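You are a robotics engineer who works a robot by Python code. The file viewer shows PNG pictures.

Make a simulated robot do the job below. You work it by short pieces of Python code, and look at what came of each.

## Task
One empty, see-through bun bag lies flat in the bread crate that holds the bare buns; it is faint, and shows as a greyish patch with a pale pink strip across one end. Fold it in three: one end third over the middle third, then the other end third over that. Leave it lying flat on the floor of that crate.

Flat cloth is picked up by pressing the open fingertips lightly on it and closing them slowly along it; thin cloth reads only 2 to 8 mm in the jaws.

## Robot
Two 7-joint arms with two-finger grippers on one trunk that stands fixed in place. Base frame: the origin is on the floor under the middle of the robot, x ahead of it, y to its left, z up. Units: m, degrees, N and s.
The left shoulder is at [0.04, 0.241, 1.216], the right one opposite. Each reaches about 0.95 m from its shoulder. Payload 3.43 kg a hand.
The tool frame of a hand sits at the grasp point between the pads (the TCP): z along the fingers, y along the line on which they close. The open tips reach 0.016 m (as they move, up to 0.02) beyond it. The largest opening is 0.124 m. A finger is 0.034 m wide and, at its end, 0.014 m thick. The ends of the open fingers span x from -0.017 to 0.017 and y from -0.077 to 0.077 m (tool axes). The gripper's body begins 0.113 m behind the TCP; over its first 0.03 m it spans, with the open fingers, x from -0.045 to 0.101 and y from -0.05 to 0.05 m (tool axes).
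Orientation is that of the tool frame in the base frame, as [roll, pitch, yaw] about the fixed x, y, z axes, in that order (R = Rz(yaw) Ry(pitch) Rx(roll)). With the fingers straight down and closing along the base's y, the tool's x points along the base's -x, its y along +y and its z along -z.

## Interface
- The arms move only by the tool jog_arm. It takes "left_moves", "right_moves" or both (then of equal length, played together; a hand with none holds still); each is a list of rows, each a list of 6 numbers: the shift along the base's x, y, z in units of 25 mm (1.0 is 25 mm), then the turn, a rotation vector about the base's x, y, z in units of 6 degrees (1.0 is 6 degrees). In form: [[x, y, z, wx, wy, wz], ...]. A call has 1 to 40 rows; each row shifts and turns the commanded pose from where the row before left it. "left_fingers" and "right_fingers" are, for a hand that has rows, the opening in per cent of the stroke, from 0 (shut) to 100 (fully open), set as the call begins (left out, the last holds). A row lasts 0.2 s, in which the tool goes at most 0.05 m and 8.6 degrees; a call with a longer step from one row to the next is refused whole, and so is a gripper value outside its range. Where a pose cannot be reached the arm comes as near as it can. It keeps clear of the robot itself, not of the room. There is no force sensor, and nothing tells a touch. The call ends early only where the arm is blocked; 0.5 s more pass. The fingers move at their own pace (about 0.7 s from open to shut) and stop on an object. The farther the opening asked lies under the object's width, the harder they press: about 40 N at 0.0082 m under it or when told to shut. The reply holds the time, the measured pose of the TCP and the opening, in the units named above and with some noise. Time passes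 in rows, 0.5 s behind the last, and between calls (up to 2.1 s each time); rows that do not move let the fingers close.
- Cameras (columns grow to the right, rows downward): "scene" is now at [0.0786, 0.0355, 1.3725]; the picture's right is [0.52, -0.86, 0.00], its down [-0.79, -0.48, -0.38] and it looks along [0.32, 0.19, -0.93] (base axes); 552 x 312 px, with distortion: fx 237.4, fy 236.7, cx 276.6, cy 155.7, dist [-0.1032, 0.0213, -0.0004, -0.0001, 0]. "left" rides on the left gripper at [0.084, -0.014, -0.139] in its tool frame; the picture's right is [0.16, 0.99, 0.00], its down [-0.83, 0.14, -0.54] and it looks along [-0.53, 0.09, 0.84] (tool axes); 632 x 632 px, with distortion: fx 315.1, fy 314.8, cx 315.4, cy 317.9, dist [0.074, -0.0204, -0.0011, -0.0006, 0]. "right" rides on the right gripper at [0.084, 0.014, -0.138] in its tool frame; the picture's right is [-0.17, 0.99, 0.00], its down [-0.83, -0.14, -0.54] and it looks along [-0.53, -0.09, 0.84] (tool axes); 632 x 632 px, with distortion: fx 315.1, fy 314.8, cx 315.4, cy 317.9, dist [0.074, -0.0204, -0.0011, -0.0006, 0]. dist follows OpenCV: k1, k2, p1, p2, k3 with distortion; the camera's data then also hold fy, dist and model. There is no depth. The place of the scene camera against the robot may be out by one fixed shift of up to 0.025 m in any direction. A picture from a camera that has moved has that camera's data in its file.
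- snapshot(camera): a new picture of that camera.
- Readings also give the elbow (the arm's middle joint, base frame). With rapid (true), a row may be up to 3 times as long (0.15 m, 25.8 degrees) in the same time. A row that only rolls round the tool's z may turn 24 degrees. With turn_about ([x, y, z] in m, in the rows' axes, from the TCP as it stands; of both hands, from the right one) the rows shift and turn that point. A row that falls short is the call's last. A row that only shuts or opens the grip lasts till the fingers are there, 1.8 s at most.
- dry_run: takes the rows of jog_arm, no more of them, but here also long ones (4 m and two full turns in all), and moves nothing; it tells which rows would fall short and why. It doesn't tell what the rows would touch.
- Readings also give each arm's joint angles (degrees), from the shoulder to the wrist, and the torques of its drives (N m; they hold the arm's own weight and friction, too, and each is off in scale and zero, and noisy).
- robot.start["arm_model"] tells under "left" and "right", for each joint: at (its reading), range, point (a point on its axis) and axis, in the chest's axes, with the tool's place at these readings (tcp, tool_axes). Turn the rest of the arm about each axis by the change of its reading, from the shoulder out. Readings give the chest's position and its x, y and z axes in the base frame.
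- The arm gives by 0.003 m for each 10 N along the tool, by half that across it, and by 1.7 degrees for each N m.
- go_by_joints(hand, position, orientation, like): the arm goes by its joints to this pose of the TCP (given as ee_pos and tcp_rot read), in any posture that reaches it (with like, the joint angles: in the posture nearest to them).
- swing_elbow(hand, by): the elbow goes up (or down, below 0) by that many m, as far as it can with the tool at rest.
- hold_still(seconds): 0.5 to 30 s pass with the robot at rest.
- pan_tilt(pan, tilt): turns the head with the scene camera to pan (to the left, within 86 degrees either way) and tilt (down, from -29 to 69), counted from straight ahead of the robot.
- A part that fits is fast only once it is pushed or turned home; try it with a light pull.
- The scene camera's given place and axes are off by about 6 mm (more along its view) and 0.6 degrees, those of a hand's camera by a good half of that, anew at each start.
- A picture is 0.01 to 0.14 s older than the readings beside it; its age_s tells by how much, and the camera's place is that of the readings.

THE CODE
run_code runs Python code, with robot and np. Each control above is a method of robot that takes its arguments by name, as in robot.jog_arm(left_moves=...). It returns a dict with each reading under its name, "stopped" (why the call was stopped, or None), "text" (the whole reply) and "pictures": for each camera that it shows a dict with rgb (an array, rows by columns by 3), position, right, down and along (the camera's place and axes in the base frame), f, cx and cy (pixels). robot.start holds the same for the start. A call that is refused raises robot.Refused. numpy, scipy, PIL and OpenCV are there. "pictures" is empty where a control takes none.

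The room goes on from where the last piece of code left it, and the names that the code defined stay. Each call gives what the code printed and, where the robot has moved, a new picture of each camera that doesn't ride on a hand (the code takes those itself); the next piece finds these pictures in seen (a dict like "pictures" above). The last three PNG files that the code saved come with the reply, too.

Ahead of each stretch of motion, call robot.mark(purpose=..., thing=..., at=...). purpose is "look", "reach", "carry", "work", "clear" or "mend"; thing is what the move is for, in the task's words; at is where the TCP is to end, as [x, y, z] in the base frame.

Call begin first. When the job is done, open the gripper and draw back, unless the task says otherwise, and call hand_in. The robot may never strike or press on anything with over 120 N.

Request:
begin()

```text
The code runs in /workdir/runs/start0.
time_s: 0.0
left_ee_pos: [0.5256, 0.2654, 0.9391]
left_tcp_rot: [179.9, 0.1, -174.2]
left_opening: 0.1239
left_joint angles: [69.7, 48.8, -67.3, 102.5, 121.6, -123.8, 99.0]
left_joint torques: [21.78, 3.96, 11.0, 3.01, -0.03, -0.22, -0.17]
left_elbow: [0.2909, 0.4977, 1.1374]
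right_ee_pos: [0.4725, -0.1357, 0.946]
right_tcp_rot: [180.0, -0.1, -174.3]
right_opening: 0.124
right_joint angles: [81.5, 38.3, -83.6, 111.5, 122.1, -114.5, 104.9]
right_joint torques: [19.77, 0.63, 9.57, 0.79, -0.04, 0.09, 0.03]
right_elbow: [0.3431, -0.4441, 1.1717]
chest position: [0.0002, 0.0005, 1.2156]
chest axes: [[1.0, 0.0, 0.0], [0.0, 1.0, 0.0], [0.0, 0.0, 1.0]]
head pan, tilt: [31.2, 68.0]
at 0 s; pictures: scene
```

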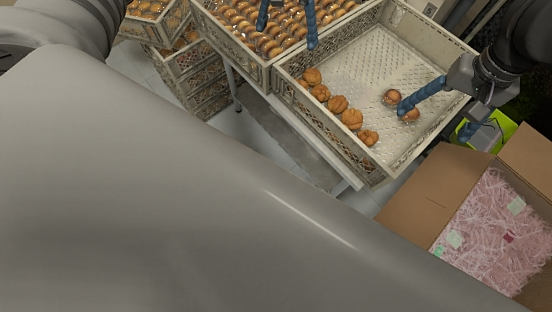

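```python
from PIL import Image
import cv2
print(robot.start.keys())
print({k:v for k,v in robot.start.items() if k not in('pictures',)})
pics={}
for c in ['scene','left','right']:
    r=robot.snapshot(camera=c)
    pics[c]=r['pictures'][c]
    print(c,{k:v for k,v in pics[c].items() if k!='rgb'})
Image.fromarray(pics['scene']['rgb']).crop((230,0,530,220)).resize((1200,880),Image.BICUBIC).save('s.png')
Image.fromarray(pics['left']['rgb']).resize((1100,1100),Image.BICUBIC).save('l.png')
Image.fromarray(pics['right']['rgb']).resize((1100,1100),Image.BICUBIC).save('r.png')
```

```text
dict_keys(['stopped', 'text', 'time_s', 'left_ee_pos', 'left_tcp_rot', 'left_opening', 'left_joint angles', 'left_joint torques', 'left_elbow', 'right_ee_pos', 'right_tcp_rot', 'right_opening', 'right_joint angles', 'right_joint torques', 'right_elbow', 'chest position', 'chest axes', 'head pan, tilt', 'pictures', 'arm_model'])
{'stopped': None, 'text': 'time_s: 0.0\nleft_ee_pos: [0.5256, 0.2654, 0.9391]\nleft_tcp_rot: [179.9, 0.1, -174.2]\nleft_opening: 0.1239\nleft_joint angles: [69.7, 48.8, -67.3, 102.5, 121.6, -123.8, 99.0]\nleft_joint torques: [21.78, 3.96, 11.0, 3.01, -0.03, -0.22, -0.17]\nleft_elbow: [0.2909, 0.4977, 1.1374]\nright_ee_pos: [0.4725, -0.1357, 0.946]\nright_tcp_rot: [180.0, -0.1, -174.3]\nright_opening: 0.124\nright_joint angles: [81.5, 38.3, -83.6, 111.5, 122.1, -114.5, 104.9]\nright_joint torques: [19.77, 0.63, 9.57, 0.79, -0.04, 0.09, 0.03]\nright_elbow: [0.3431, -0.4441, 1.1717]\nchest position: [0.0002, 0.0005, 1.2156]\nchest axes: [[1.0, 0.0, 0.0], [0.0, 1.0, 0.0], [0.0, 0.0, 1.0]]\nhead pan, tilt: [31.2, 68.0]', 'time_s': 0.0, 'left_ee_pos': [0.5256, 0.2654, 0.9391], 'left_tcp_rot': [179.9, 0.1, -174.2], 'left_opening': 0.1239, 'left_joint angles': [69.7, 48.8, -67.3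, 102.5, 121.6, -123.8, 99.0], 'left_joint torques': [21.78, 3.96, 11.0, 3.01, -0.03, -0.22, -0.17], 'left_elbow': [0.2909, 0.4977, 1.1374], 'right_ee_pos': [0.4725, -0.1357, 0.946], 'right_tcp_rot': [180.0, -0.1, -174.3], 'right_opening': 0.124, 'right_joint angles': [81.5, 38.3, -83.6, 111.5, 122.1, -114.5, 104.9], 'right_joint torques': [19.77, 0.63, 9.57, 0.79, -0.04, 0.09, 0.03], 'right_elbow': [0.3431, -0.4441, 1.1717], 'chest position': [0.0002, 0.0005, 1.2156], 'chest axes': [[1.0, 0.0, 0.0], [0.0, 1.0, 0.0], [0.0, 0.0, 1.0]], 'head pan, tilt': [31.2, 68.0], 'arm_model': {'left': {'at': [69.68, 48.78, -67.31, 102.54, 121.61, -123.84, 99.05], 'range': [[-66.0, 170.0], [-23.0, 147.0], [-147.0, 147.0], [2.0, 144.0], [-164.0, 164.0], [-164.0, 164.0], [-172.0, 172.0]], 'point': [[0.04, 0.1683, 0.0], [0.04, 0.2412, 0.0], [0.1079, 0.3239, -0.0251], [0.2908, 0.4978, -0.0801], [0.3823, 0.436, -0.0684], [0.5252, 0.2648, -0.0305], [0.5253, 0.2648, -0.0855]], 'axis': [[0.0, -1.0, 0.0], [0.3473, 0.0, 0.9377], [-0.6179, -0.7522, 0.2289], [-0.0483, -0.2542, -0.9659], [-0.6319, 0.7567, -0.1676], [-0.8646, 0.0497, 0.5], [-0.0002, 0.0001, 1.0]], 'slides': [False, False, False, False, False, False, False], 'tcp': [0.5253, 0.2648, -0.2755], 'tool_axes': [[-0.995, -0.1003, -0.0002], [-0.1003, 0.995, -0.0001], [0.0002, -0.0001, -1.0]]}, 'right': {'at': [81.53, 38.3, -83.55, 111.55, 122.11, -114.52, 104.88], 'range': [[-66.0, 170.0], [-23.0, 147.0], [-147.0, 147.0], [2.0, 144.0], [-164.0, 164.0], [-164.0, 164.0], [-172.0, 172.0]], 'point': [[0.04, -0.1684, 0.0], [0.04, -0.2413, 0.0], [0.1253, -0.3094, -0.0127], [0.3438, -0.4439, -0.0417], [0.4052, -0.3515, -0.0383], [0.4724, -0.1359, -0.0244], [0.4724, -0.1359, -0.0794]], 'axis': [[0.0, -1.0, 0.0], [-0.1473, 0.0, -0.9891], [0.7762, -0.6198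, -0.1156], [0.0775, -0.0881, 0.9931], [0.2969, 0.9529, 0.0614], [0.8109, 0.3044, -0.4998], [0.0003, 0.0002, -1.0]], 'slides': [False, False, False, False, False, False, False], 'tcp': [0.4724, -0.1359, -0.2694], 'tool_axes': [[-0.9951, -0.0992, -0.0004], [-0.0992, 0.9951, 0.0002], [0.0003, 0.0002, -1.0]]}}}
scene {'position': array([0.0786, 0.0355, 1.3725]), 'right': array([ 0.5174, -0.8558,  0.    ]), 'down': array([-0.7933, -0.4796, -0.375 ]), 'along': array([ 0.3209,  0.194 , -0.927 ]), 'f': 237.4, 'cx': 276.6, 'cy': 155.7, 'fy': 236.7, 'dist': array([-1.032e-01,  2.130e-02, -4.000e-04, -1.000e-04,  0.000e+00]), 'model': 'radial', 'age_s': 0.028}
left {'position': array([0.4441, 0.2404, 1.0788]), 'right': array([-2.616e-01,  9.652e-01,  4.000e-04]), 'down': array([0.8128, 0.2201, 0.5393]), 'along': array([ 0.5204,  0.1414, -0.8422]), 'f': 315.1, 'cx': 315.4, 'cy': 317.9, 'fy': 314.8, 'dist': array([ 0.074 , -0.0204, -0.0011, -0.0006,  0.    ]), 'model': 'radial', 'age_s': 0.033}
right {'position': array([ 0.3862, -0.131 ,  1.0846]), 'right': array([0.0671, 0.9978, 0.0011]), 'down': array([ 0.8405, -0.0572,  0.5389]), 'along': array([ 0.5377, -0.0353, -0.8424]), 'f': 315.1, 'cx': 315.4, 'cy': 317.9, 'fy': 314.8, 'dist': array([ 0.074 , -0.0204, -0.0011, -0.0006,  0.    ]), 'model': 'radial', 'age_s': 0.051}
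at 0 s; pictures: s.png, l.png, r.png
```

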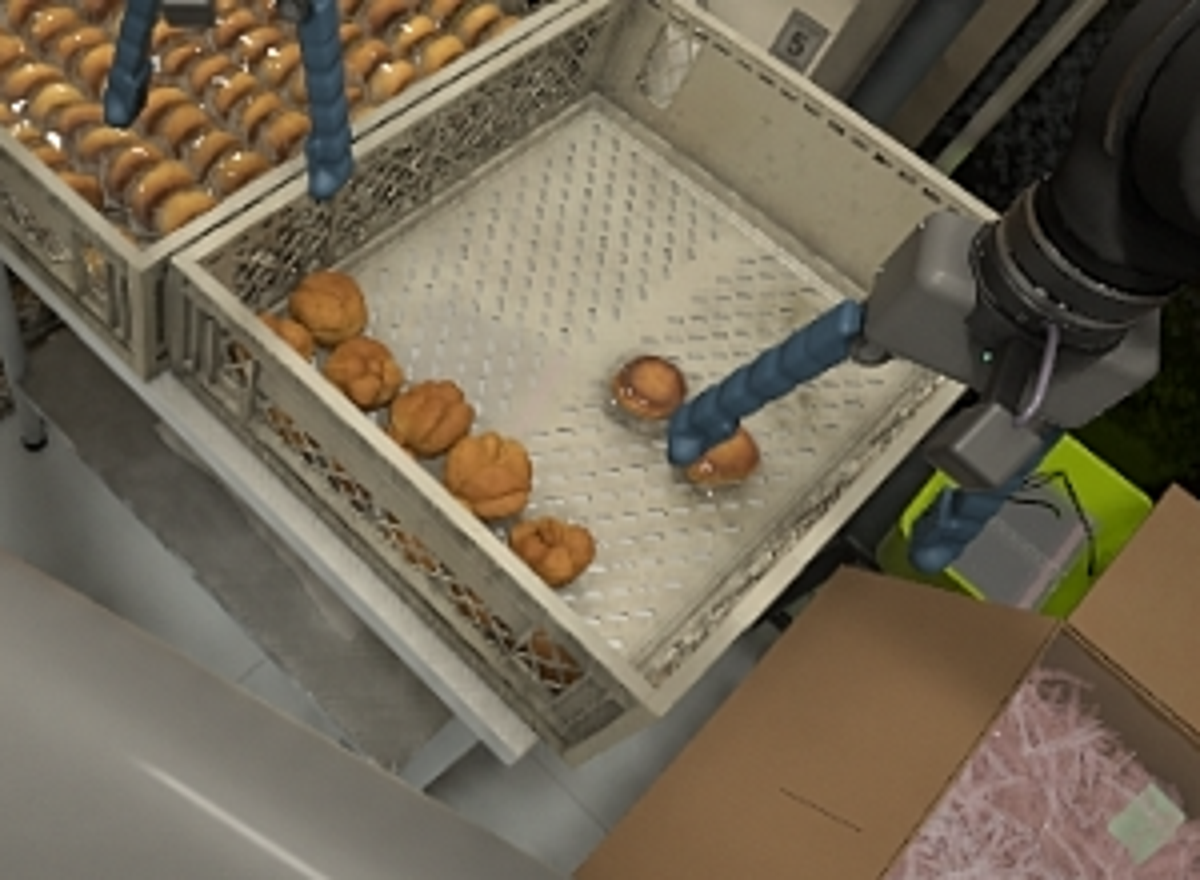

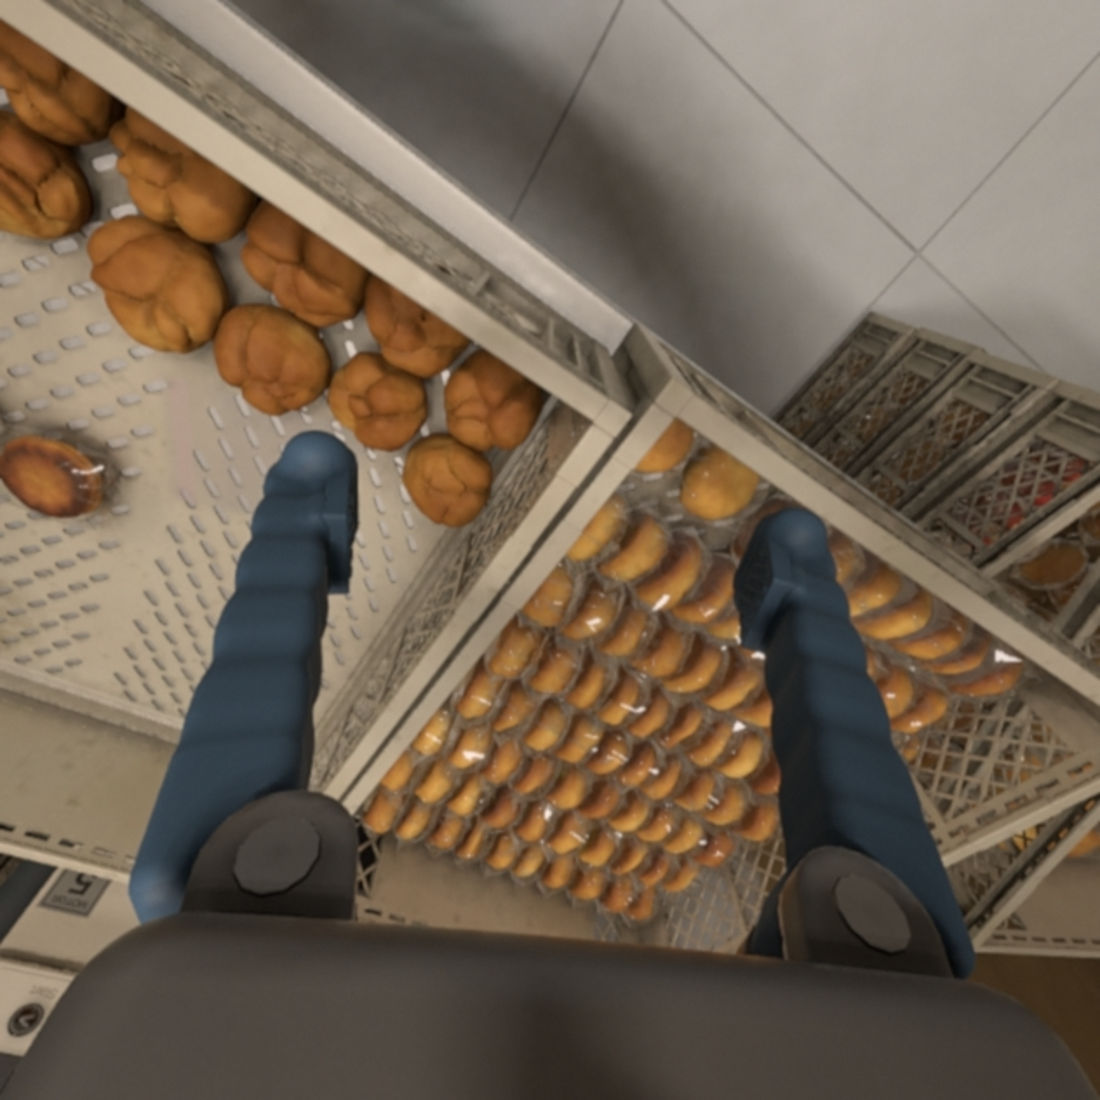

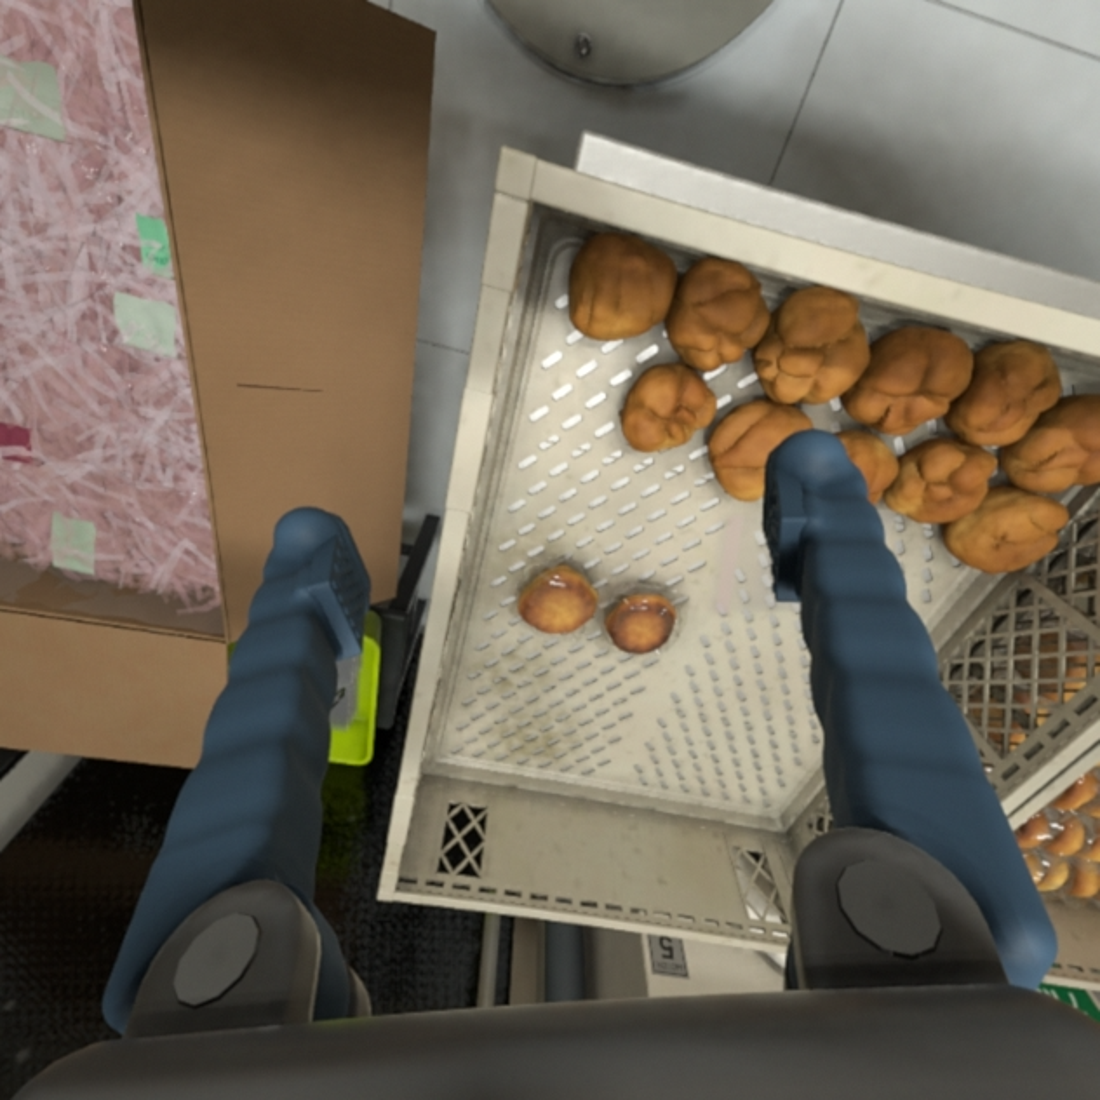

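```python
def avg(c,n=8):
    ps=[robot.snapshot(camera=c)['pictures'][c] for _ in range(n)]
    p=dict(ps[0]); p['rgb']=np.mean([q['rgb'].astype(np.float32) for q in ps],0)
    for k in ['position','right','down','along']:
        p[k]=np.mean([q[k] for q in ps],0)
    return p
def KD(p): return np.array([[p['f'],0,p['cx']],[0,p.get('fy',p['f']),p['cy']],[0,0,1.]]),np.array(p['dist'],float)
def Rm(p): return np.array([p['right'],p['down'],p['along']],float)
def ray(p,u,v):
    K,D=KD(p)
    n=cv2.undistortPointsIter(np.array([[[u,v]]],float),K,D,None,None,(3,100,1e-9))[0,0]
    d=Rm(p).T@np.array([n[0],n[1],1.]); return d/np.linalg.norm(d)
def onz(p,u,v,z):
    d=ray(p,u,v); o=np.array(p['position']); return o+d*(z-o[2])/d[2]
def proj(p,X):
    X=np.asarray(X,float); sh=X.shape[:-1]
    c=(X.reshape(-1,3)-p['position'])@Rm(p).T
    x=c[:,0]/c[:,2]; y=c[:,1]/c[:,2]
    k1,k2,p1,p2,k3=p['dist']; r2=x*x+y*y
    f=1+k1*r2+k2*r2*r2+k3*r2**3
    xd=x*f+2*p1*x*y+p2*(r2+2*x*x); yd=y*f+p1*(r2+2*y*y)+2*p2*x*y
    uv=np.stack([p['f']*xd+p['cx'],p.get('fy',p['f'])*yd+p['cy']],-1)
    uv[(c[:,2]<=0)|(r2>3.2)]=-1e4
    return uv.reshape(sh+(2,))
def tri(*obs):
    A=np.zeros((3,3));b=np.zeros(3)
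    for p,u,v in obs:
        d=ray(p,u,v);M=np.eye(3)-np.outer(d,d);A+=M;b+=M@p['position']
    X=np.linalg.solve(A,b)
    return X,[np.round(proj(p,X)-[u,v],1) for p,u,v in obs]
def ortho(p,z,x0,x1,y0,y1,res=0.0005):
    # up = +x, left=+y
    xs=np.arange(x1,x0,-res); ys=np.arange(y1,y0,-res)
    X,Y=np.meshgrid(xs,ys,indexing='ij')
    uv=proj(p,np.stack([X,Y,np.full_like(X,z)],-1)).astype(np.float32)
    return cv2.remap(p['rgb'].astype(np.float32),uv[...,0],uv[...,1],cv2.INTER_CUBIC)
def sv(a,n): Image.fromarray(np.clip(a,0,255).astype(np.uint8)).save(n)
P0={c:avg(c) for c in ['scene','left','right']}
k=632/1100
# wrapped bun close to the bag
print(tri((P0['left'],52*k,476*k),(P0['right'],640*k,622*k),(P0['scene'],230+650/4,388/4)))
print('pink near end',tri((P0['left'],178*k,385*k),(P0['right'],735*k,515*k)))
print('pink far end',tri((P0['left'],185*k,490*k),(P0['right'],722*k,612*k)))
print('crate corner',tri((P0['scene'],230+655/4,712/4),(P0['right'],503*k,148*k)))
print('crate corner2',tri((P0['scene'],230+172/4,260/4),(P0['left'],632*k,412*k)))
```

```text
(array([ 0.71627143, -0.06402549,  0.69325441]), [array([1.1, 2.4]), array([ 3.1, -0.3]), array([1.3, 1.4])])
pink near end (array([0.62669922, 0.01349518, 0.66751297]), [array([ 0.5, -1.6]), array([-0.1,  1.4])])
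pink far end (array([0.71908753, 0.01081292, 0.67333009]), [array([-1.6,  3.5]), array([ 0.2, -3.3])])
crate corner (array([ 0.37376007, -0.14051084,  0.80570955]), [array([2.4, 2.4]), array([11.2,  4.8])])
crate corner2 (array([0.51048767, 0.30300192, 0.83219835]), [array([1.7, 0.2]), array([ 6.6, -1.3])])
at 0 s; pictures: none, as the robot has not moved
```

```python
def enh(a,lo=2,hi=98,mask=None):
    return a
z=0.675
ims=[ortho(P0[c],z,0.45,0.95,-0.2,0.3,0.001) for c in ['scene','left','right']]
sv(np.hstack(ims),'o.png')
def chroma(a,s=2):
    a=cv2.GaussianBlur(a,(0,0),s)+1
    br=np.log(a[...,2]/a[...,0]); gm=np.log(a[...,1]/np.sqrt(a[...,0]*a[...,2]))
    return br,gm
out=[];out2=[]
for c in ['scene','left','right']:
    a=ortho(P0[c],z,0.55,0.85,-0.06,0.24,0.0006)
    br,gm=chroma(a)
    m=np.median(br[50:150,350:450]); g=np.median(gm[50:150,350:450])
    out.append(np.clip(128+(br-m)*900,0,255)); out2.append(np.clip(128+(gm-g)*2500,0,255))
sv(np.vstack([np.hstack(out),np.hstack(out2)]),'c.png')
```

```text
code3:9: RuntimeWarning: invalid value encountered in log
  br=np.log(a[...,2]/a[...,0]); gm=np.log(a[...,1]/np.sqrt(a[...,0]*a[...,2]))
code3:9: RuntimeWarning: invalid value encountered in sqrt
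  br=np.log(a[...,2]/a[...,0]); gm=np.log(a[...,1]/np.sqrt(a[...,0]*a[...,2]))
code2:38: RuntimeWarning: invalid value encountered in cast
  def sv(a,n): Image.fromarray(np.clip(a,0,255).astype(np.uint8)).save(n)
at 0 s; pictures: o.png, c.png
```

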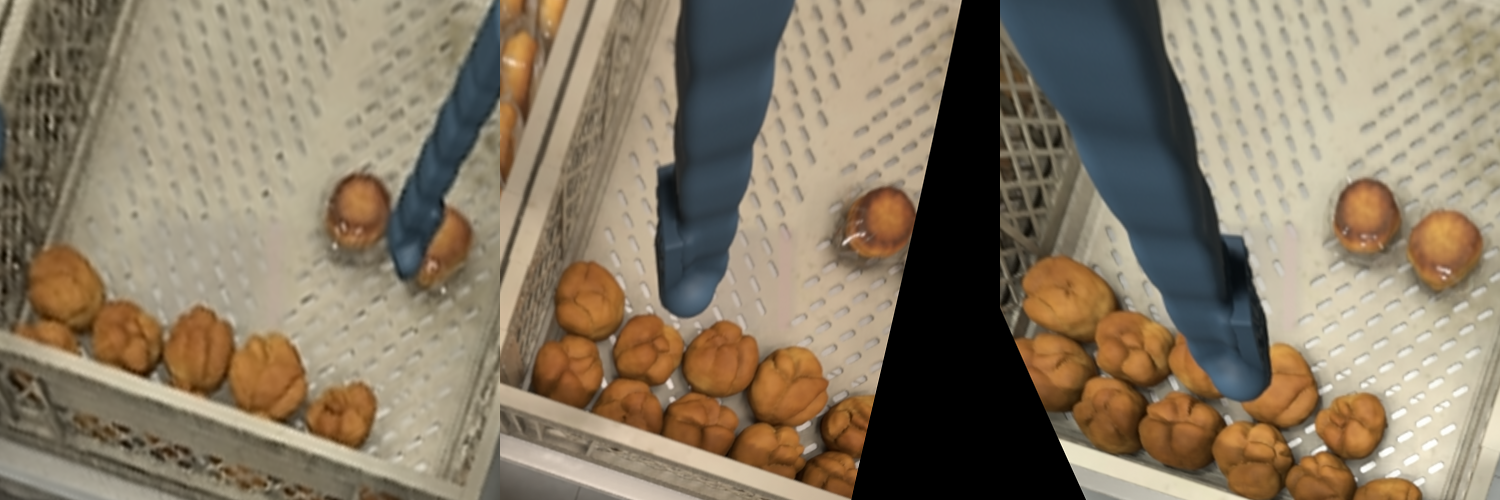

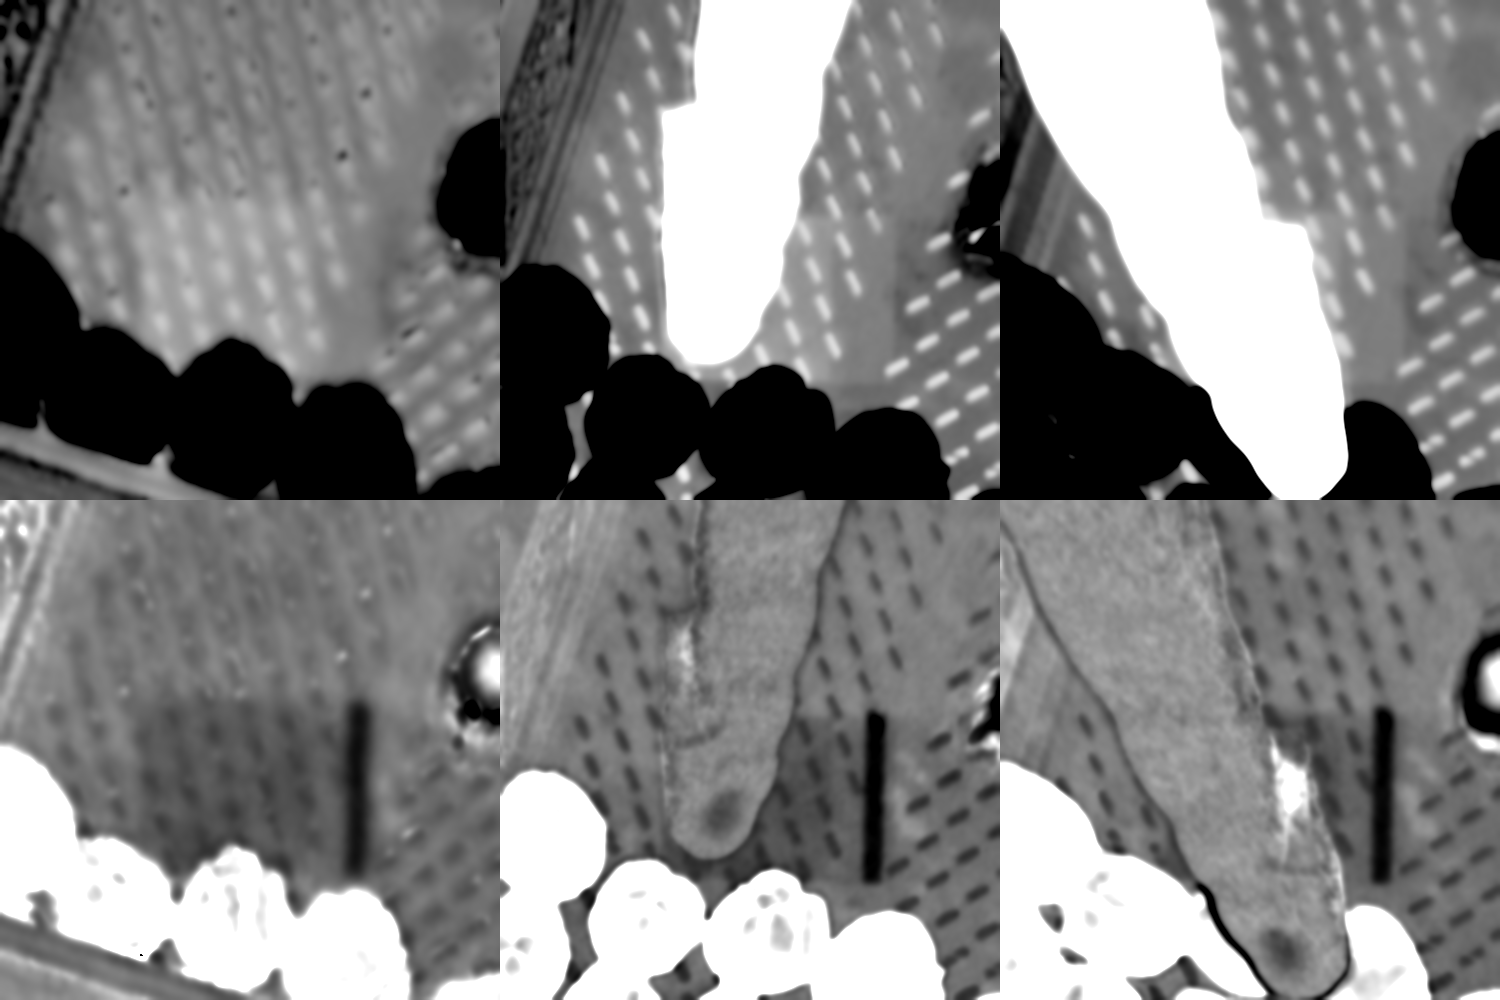

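```python
from scipy.spatial.transform import Rotation as Rot
ims=[ortho(P0[c],0.825,0.3,1.1,-0.4,0.4,0.0016) for c in ['scene','left','right']]
sv(np.hstack(ims),'o.png')
def Rof(rpy): return Rot.from_euler('xyz',rpy,degrees=True)
Rdown=Rot.from_matrix(np.array([[-1,0,0],[0,1,0],[0,0,-1.]]).T)
def Rtool(fwd=0,lean=0,yaw=0):
    # fwd: fingers point toward +x ; lean: fingers point toward +y
    return Rot.from_euler('z',yaw,degrees=True)*Rot.from_euler('x',lean,degrees=True)*Rot.from_euler('y',-fwd,degrees=True)*Rdown
print(Rtool(15,0).as_matrix().round(2),Rtool(0,30).as_matrix().round(2))
st=robot.start
p0=np.array(st['left_ee_pos']);R0=Rof(st['left_tcp_rot'])
def row(pa,Ra,pb,Rb): return list((np.array(pb)-pa)/0.025)+list(np.degrees((Rb*Ra.inv()).as_rotvec())/6)
for fwd in [0,10,15,20]:
  for (y,lean) in [(0.14,0),(0.06,40),(0.01,0),(0.10,-40)]:
    pm=np.array([0.66,0.14,0.85]);Rmid=Rtool(15)
    r=robot.dry_run(left_moves=[row(p0,R0,pm,Rmid),row(pm,Rmid,[0.672,y,0.69],Rtool(fwd,lean))])
    print(fwd,y,lean,r['text'])
```

```text
[[-0.97  0.    0.26]
 [ 0.    1.    0.  ]
 [-0.26  0.   -0.97]] [[-1.    0.    0.  ]
 [ 0.    0.87  0.5 ]
 [ 0.    0.5  -0.87]]
0 0.14 0 every row is in reach
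0 0.06 40 left hand would fall short: row 2 (row 2: the arm is stretched; short by 0.066 m and 16.0 degrees; no clear posture reaches the last pose from here)
0 0.01 0 left hand would fall short: row 2 (row 2: the arm is stretched; short by 0.033 m and 2.0 degrees; no clear posture reaches the last pose from here; it does with the tool turned by [0.0, -30.0, 0.0] degrees about the base axes)
0 0.1 -40 left hand would fall short: row 2 (row 2: the arm is stretched; short by 0.012 m and 3.0 degrees; no clear posture reaches the last pose from here; it does with the tool turned by [21.0, -16.0, 14.0] degrees about the base axes)
10 0.14 0 every row is in reach
10 0.06 40 left hand would fall short: row 2 (row 2: the arm is stretched; short by 0.046 m and 10.0 degrees; no clear posture reaches the last pose from here; it does with the tool turned by [-21.0, -14.0, -16.0] degrees about the base axes)
10 0.01 0 every row is in reach
10 0.1 -40 every row is in reach
15 0.14 0 every row is in reach
15 0.06 40 left hand would fall short: row 2 (row 2: the arm is stretched; short by 0.034 m and 8.0 degrees; no clear posture reaches the last pose from here; it does with the tool turned by [-21.0, -13.0, -18.0] degrees about the base axes)
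15 0.01 0 every row is in reach
15 0.1 -40 every row is in reach
20 0.14 0 every row is in reach
20 0.06 40 left hand would fall short: row 2 (row 2: the arm is stretched; short by 0.022 m and 5.0 degrees; no clear posture reaches the last pose from here; it does with the tool turned by [-20.0, -12.0, -19.0] degrees about the base axes)
20 0.01 0 every row is in reach
20 0.1 -40 every row is in reach
at 0 s; pictures: scene, o.png
```

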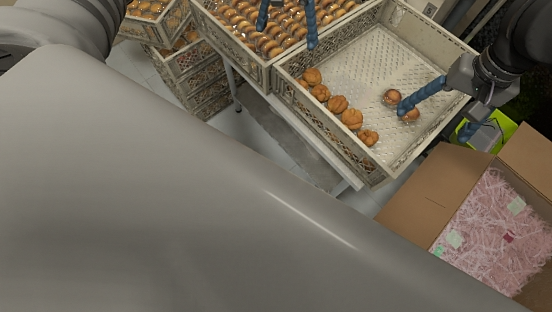

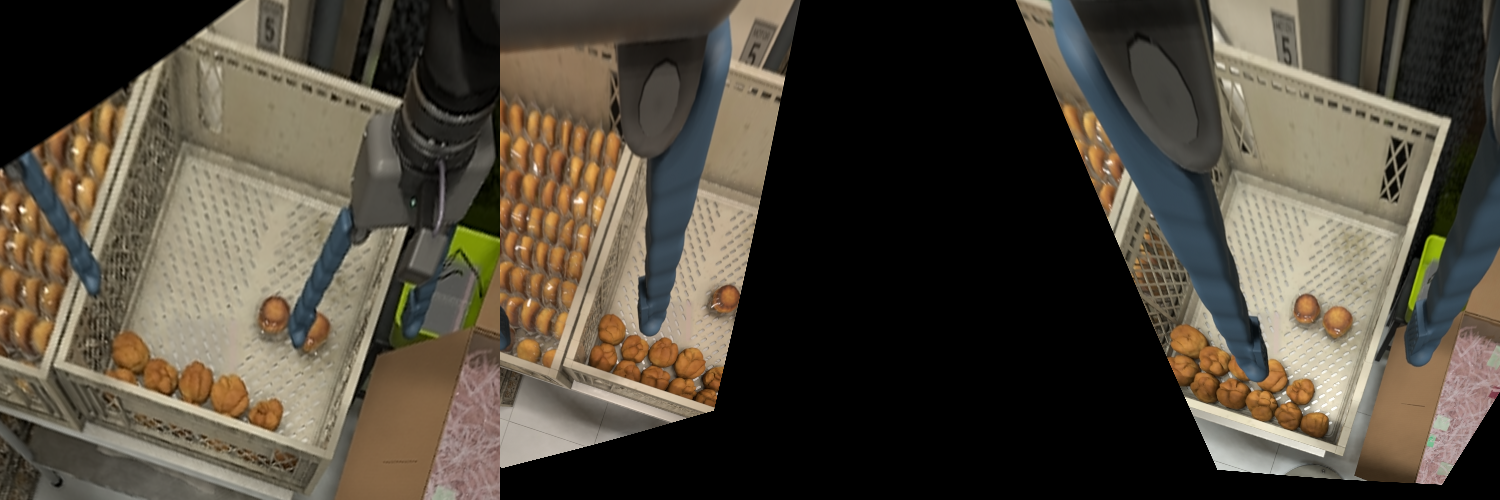

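```python
from scipy.interpolate import PchipInterpolator
from scipy.spatial.transform import Slerp
cmd={'p':p0.copy(),'R':R0}
last={'r':st}
def mkrows(poses):
    rows=[];p,R=cmd['p'],cmd['R']
    for q,S in poses:
        rows.append([float(v) for v in row(p,R,q,S)]);p,R=np.array(q,float),S
    return rows
def path(wps,n,ease=True):
    ps=np.array([cmd['p']]+[w[0] for w in wps],float);Rs=Rot.concatenate([cmd['R']]+[w[1] for w in wps])
    d=[np.linalg.norm(ps[i+1]-ps[i])+0.1*(Rs[i+1]*Rs[i].inv()).magnitude()+1e-6 for i in range(len(wps))]
    s=np.r_[0,np.cumsum(d)];s/=s[-1]
    f=PchipInterpolator(s,ps);g=Slerp(s,Rs)
    t=np.arange(1,n+1)/n
    if ease: t=0.5*t+0.5*(0.5-0.5*np.cos(np.pi*t))
    t=np.clip(t,0,1)
    return [(f(x),g(x)) for x in t]
def show(r):
    print('t',r['time_s'],'stopped',r['stopped'],'pos',r['left_ee_pos'],'cmd',cmd['p'].round(4),'rot',r['left_tcp_rot'],'cmdrot',cmd['R'].as_euler('xyz',degrees=True).round(1),'open',r['left_opening'])
    print('  q',r['left_joint angles'],'tau',r['left_joint torques'],'elbow',r['left_elbow'])
def play(poses,fingers=None):
    kw={'left_moves':mkrows(poses)}
    if fingers is not None: kw['left_fingers']=fingers
    r=robot.jog_arm(**kw)
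    cmd['p'],cmd['R']=np.array(poses[-1][0],float),poses[-1][1]
    last['r']=r;show(r);return r
R20=Rtool(20)
poses=path([([0.60,0.17,0.89],Rtool(12,0,2)),([0.655,0.135,0.755],R20)],11)
print(robot.dry_run(left_moves=mkrows(poses))['text'])
robot.mark(purpose='reach',thing='plain end of the bun bag',at=[0.655,0.135,0.755])
r=play(poses,fingers=22)
P1={c:avg(c) for c in ['scene','left','right']}
sv(cv2.resize(P1['left']['rgb'],(1264,1264),interpolation=cv2.INTER_CUBIC),'l.png')
sv(cv2.resize(P1['right']['rgb'],(1264,1264),interpolation=cv2.INTER_CUBIC),'r.png')
```

```text
every row is in reach
t 3.0 stopped None pos [0.6538, 0.1344, 0.7564] cmd [0.655 0.135 0.755] rot [-179.9, 19.9, -179.9] cmdrot [-180.   20. -180.] open 0.0266
  q [53.0, 23.3, -66.9, 76.6, 67.0, -88.6, 75.2] tau [23.83, 2.36, 9.33, 6.06, -0.37, -0.09, -0.13] elbow [0.3259, 0.3611, 1.0166]
at 3 s; pictures: scene, l.png, r.png
```

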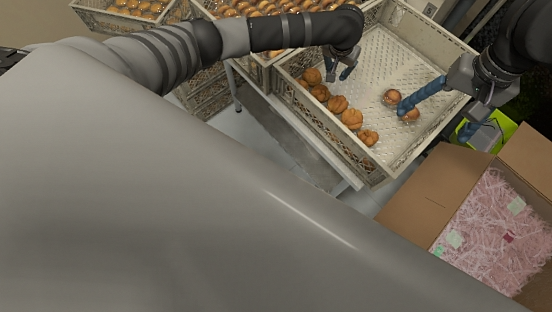

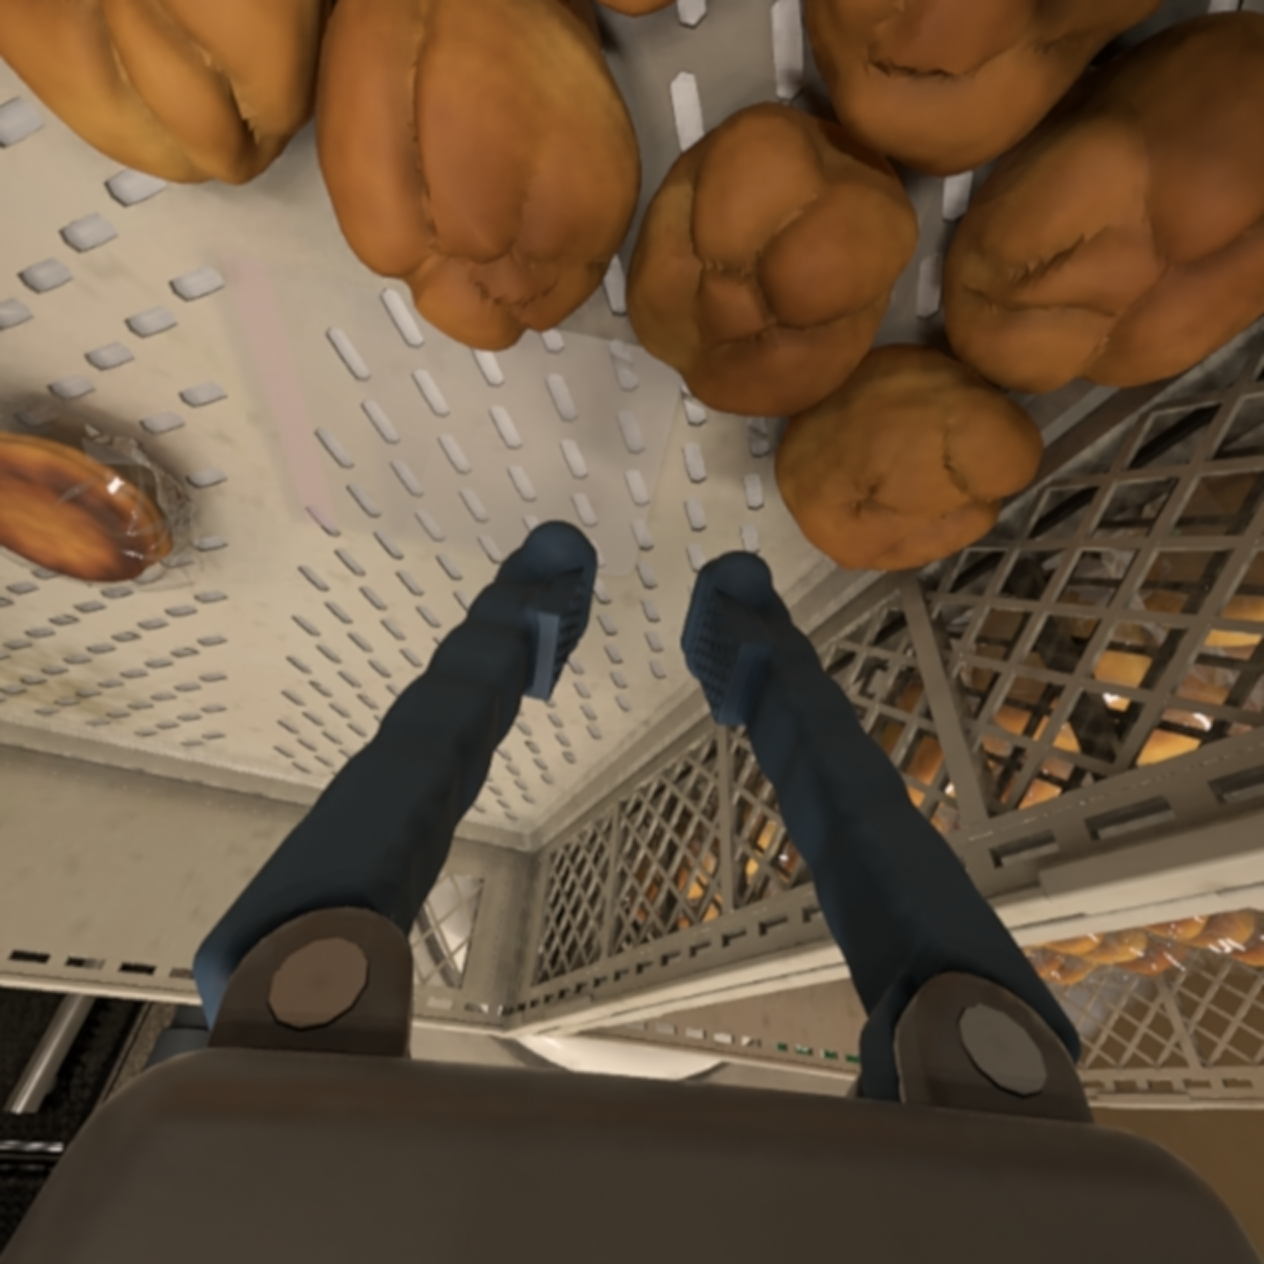

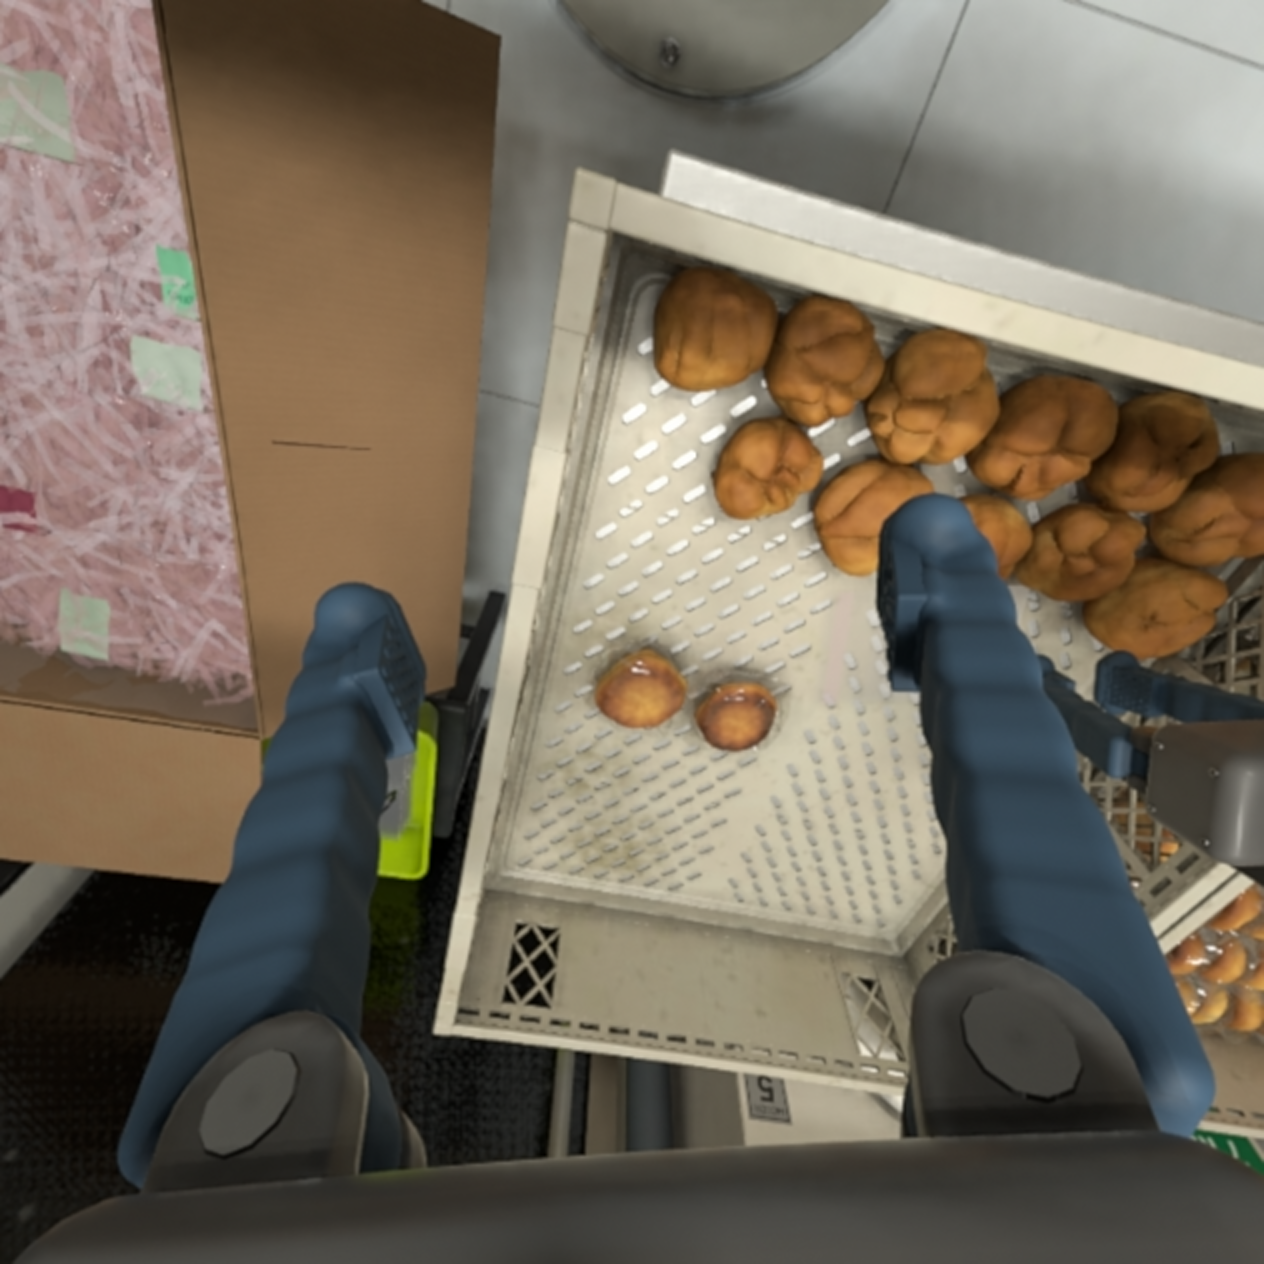

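```python
def hp(a):
    br,gm=chroma(np.maximum(a,1),1.5)
    return (br-cv2.GaussianBlur(br,(0,0),15)).astype(np.float32)
def shift(pa,pb,z,box,res=0.0004,m=30):
    x0,x1,y0,y1=box
    A=hp(ortho(pa,z,x0-m*res,x1+m*res,y0-m*res,y1+m*res,res));B=hp(ortho(pb,z,x0-m*res,x1+m*res,y0-m*res,y1+m*res,res))[m:-m,m:-m]
    c=cv2.matchTemplate(A,B,cv2.TM_CCOEFF_NORMED);_,mx,_,l=cv2.minMaxLoc(c)
    return round(mx,2),(round(-(l[1]-m)*res*1000,1),round(-(l[0]-m)*res*1000,1))
for z in [0.66,0.665,0.67,0.675,0.68]:
    print(z,'L0-L1',shift(P0['left'],P1['left'],z,(0.66,0.78,0.0,0.045)),shift(P0['left'],P1['left'],z,(0.69,0.75,0.155,0.2)),'R0-L1',shift(P0['right'],P1['left'],z,(0.73,0.82,-0.02,0.05)),shift(P0['right'],P1['left'],z,(0.63,0.67,-0.08,0.02)),'R0-L0',shift(P0['right'],P0['left'],z,(0.63,0.67,-0.06,0.02)))
def view(p,z,name,box=(0.58,0.78,-0.04,0.20),res=0.00033):
    a=ortho(p,z,*box,res);br,gm=chroma(np.maximum(a,1),2)
    g=np.median(gm[10:80,:]);m=np.median(br[10:80,:])
    G=np.clip(128+(gm-g)*3000,0,255);G=np.dstack([G]*3)
    a=np.clip((a-np.median(a[10:80],axis=(0,1)))*2.2+150,0,255)
    outs=[]
    for im in (a,G):
        im=np.ascontiguousarray(im.astype(np.uint8))
        for x in np.arange(np.ceil(box[0]/0.02)*0.02,box[1],0.02):
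            v=int((box[1]-x)/res);cv2.line(im,(0,v),(14,v),(255,0,0),1);cv2.putText(im,'%.2f'%x,(16,v+4),0,0.4,(255,0,0),1)
            for y in np.arange(np.ceil(box[2]/0.02)*0.02,box[3],0.02):
                cv2.circle(im,(int((box[3]-y)/res),v),1,(255,0,0),-1)
        for y in np.arange(np.ceil(box[2]/0.02)*0.02,box[3],0.02):
            u=int((box[3]-y)/res);cv2.line(im,(u,0),(u,14),(255,0,0),1);cv2.putText(im,'%.2f'%y,(u-14,26),0,0.4,(255,0,0),1)
        outs.append(im)
    sv(np.hstack(outs),name)
view(P1['left'],0.67,'v.png')
sv(cv2.resize(P1['left']['rgb'][230:400,230:420]*1.8,None,fx=6,fy=6,interpolation=cv2.INTER_CUBIC),'f.png')
```

```text
0.66 L0-L1 (0.88, (-4.0, -2.0)) (0.48, (2.4, -2.8)) R0-L1 (0.75, (2.0, 5.6)) (0.52, (-0.8, 4.0)) R0-L0 (0.97, (2.4, 5.6))
0.665 L0-L1 (0.87, (-2.0, -1.6)) (0.43, (3.2, -0.4)) R0-L1 (0.69, (3.6, 1.2)) (0.5, (-0.8, -0.8)) R0-L0 (0.97, (2.0, 0.8))
0.67 L0-L1 (0.86, (0.0, -1.6)) (0.39, (5.2, 2.0)) R0-L1 (0.6, (6.0, -2.8)) (0.5, (-0.4, -6.0)) R0-L0 (0.97, (1.2, -3.6))
0.675 L0-L1 (0.82, (2.0, -1.6)) (0.39, (6.4, 4.0)) R0-L1 (0.53, (8.4, -7.2)) (0.51, (-0.4, -10.8)) R0-L0 (0.97, (0.8, -8.4))
0.68 L0-L1 (0.76, (4.0, -1.6)) (0.36, (7.2, 6.0)) R0-L1 (0.48, (10.8, -11.6)) (0.33, (8.0, 6.4)) R0-L0 (0.96, (0.0, -12.0))
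at 3 s; pictures: v.png, f.png
```

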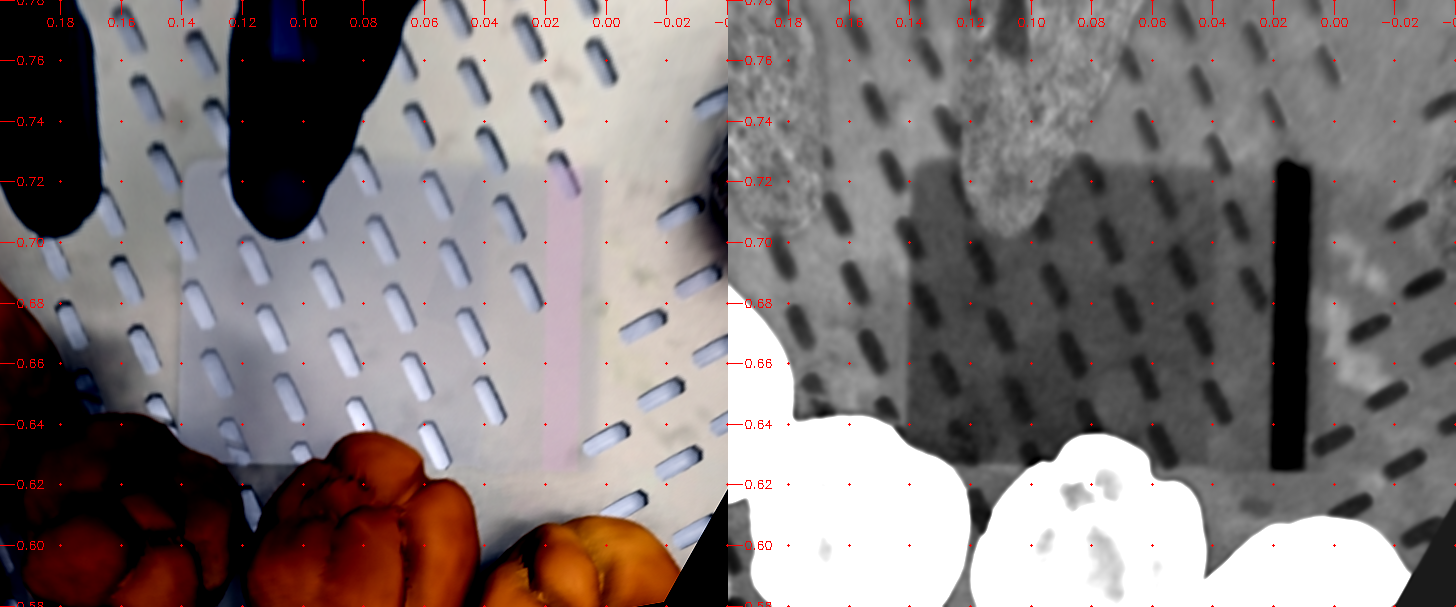

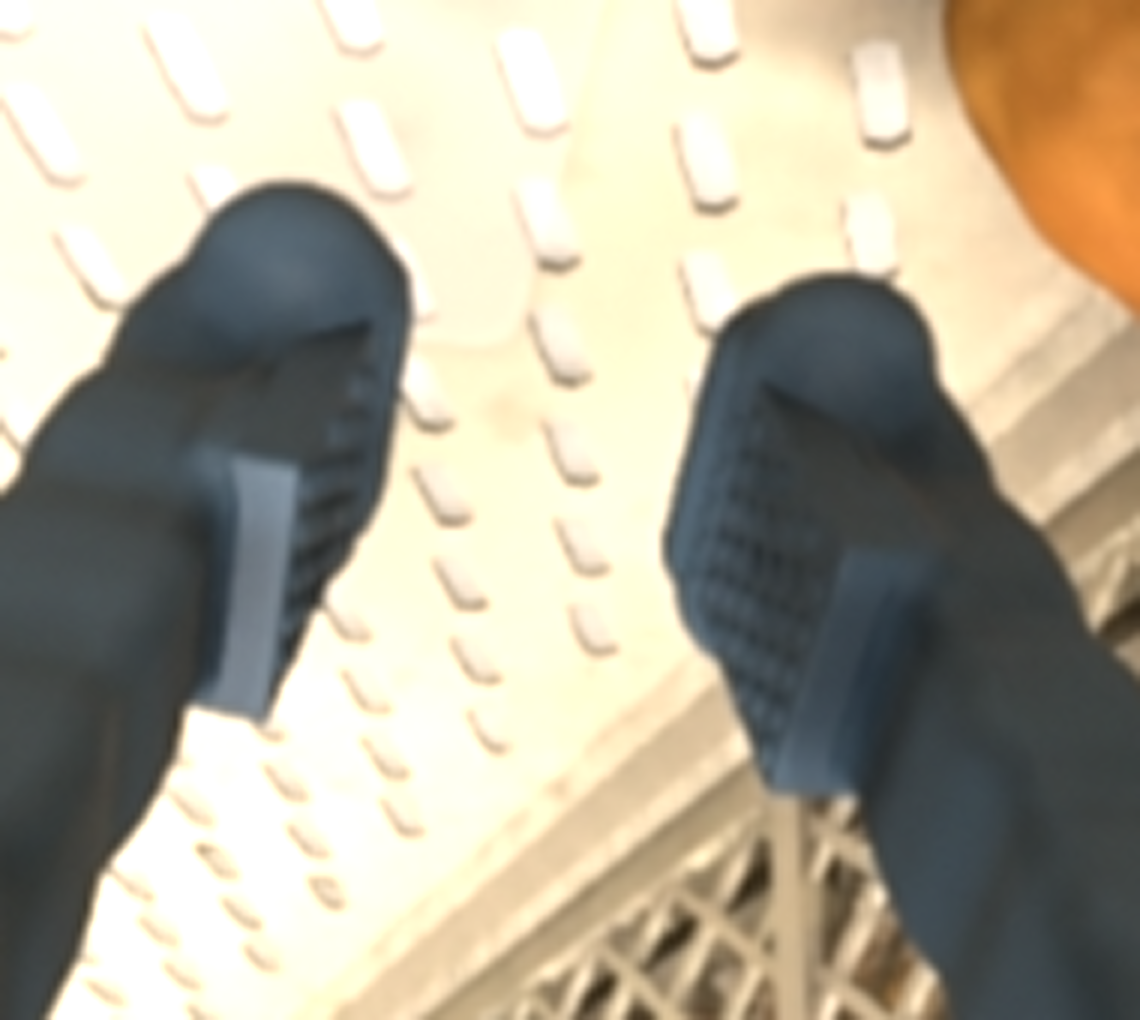

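```python
def tcp(r=None):
    r=r or last['r'];return np.array(r['left_ee_pos']),Rof(r['left_tcp_rot'])
def overlay(p,r,crop,k,gain=1.3):
    t,R=tcp(r);o=r['left_opening']/2
    x0,y0,x1,y1=crop
    im=np.ascontiguousarray(np.clip(cv2.resize(p['rgb'][y0:y1,x0:x1].astype(np.float32),None,fx=k,fy=k,interpolation=cv2.INTER_CUBIC)*gain,0,255).astype(np.uint8))
    def px(X): 
        uv=proj(p,t+R.apply(X));return ((uv-[x0,y0]+0.5)*k).astype(np.int32)
    for s in (-1,1):
        cv2.polylines(im,[px(np.array([[-.017,s*o,-.02],[.017,s*o,-.02],[.017,s*o,.02],[-.017,s*o,.02]]))],True,(255,0,0),1)
        cv2.polylines(im,[px(np.array([[-.017,s*o,.02],[.017,s*o,.02],[.017,s*(o+.014),.02],[-.017,s*(o+.014),.02]]))],True,(0,255,0),1)
        cv2.circle(im,tuple(int(v) for v in px(np.array([[0,s*o,0]]))[0]),3,(255,255,0),-1)
    return im
a=overlay(P1['left'],last['r'],(230,230,420,400),5);b=overlay(P1['right'],last['r'],(505,305,600,390),10)
sv(np.hstack([a,b]),'f.png')
def Rl(f0,lean,df=0): return Rot.from_euler('y',-df,degrees=True)*Rtool(f0,lean)
for df in [0,8,15]:
  for lean in [20,30,40]:
    pa=np.array([0.677,0.125,0.70]);Ra=Rtool(12)
    r=robot.dry_run(left_moves=[row(cmd['p'],cmd['R'],pa,Ra),row(pa,Ra,[0.677,0.06,0.695],Rl(12,lean,df))])
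    print(df,lean,r['text'][:130])
```

```text
0 20 left hand would fall short: row 2 (row 2: the arm is stretched; short by 0.004 m and 1.0 degrees; no clear posture reaches the las
0 30 left hand would fall short: row 2 (row 2: the arm is stretched; short by 0.018 m and 8.0 degrees; no clear posture reaches the las
0 40 left hand would fall short: row 2 (row 2: the arm is stretched; short by 0.028 m and 17.0 degrees; no clear posture reaches the la
8 20 every row is in reach
8 30 left hand would fall short: row 2 (row 2: the arm is stretched; short by 0.006 m and 2.0 degrees; no clear posture reaches the las
8 40 left hand would fall short: row 2 (row 2: the arm is stretched; short by 0.02 m and 12.0 degrees; no clear posture reaches the las
15 20 every row is in reach
15 30 every row is in reach
15 40 left hand would fall short: row 2 (row 2: the arm is stretched; short by 0.015 m and 8.0 degrees; no clear posture reaches the las
at 3 s; pictures: scene, f.png
```

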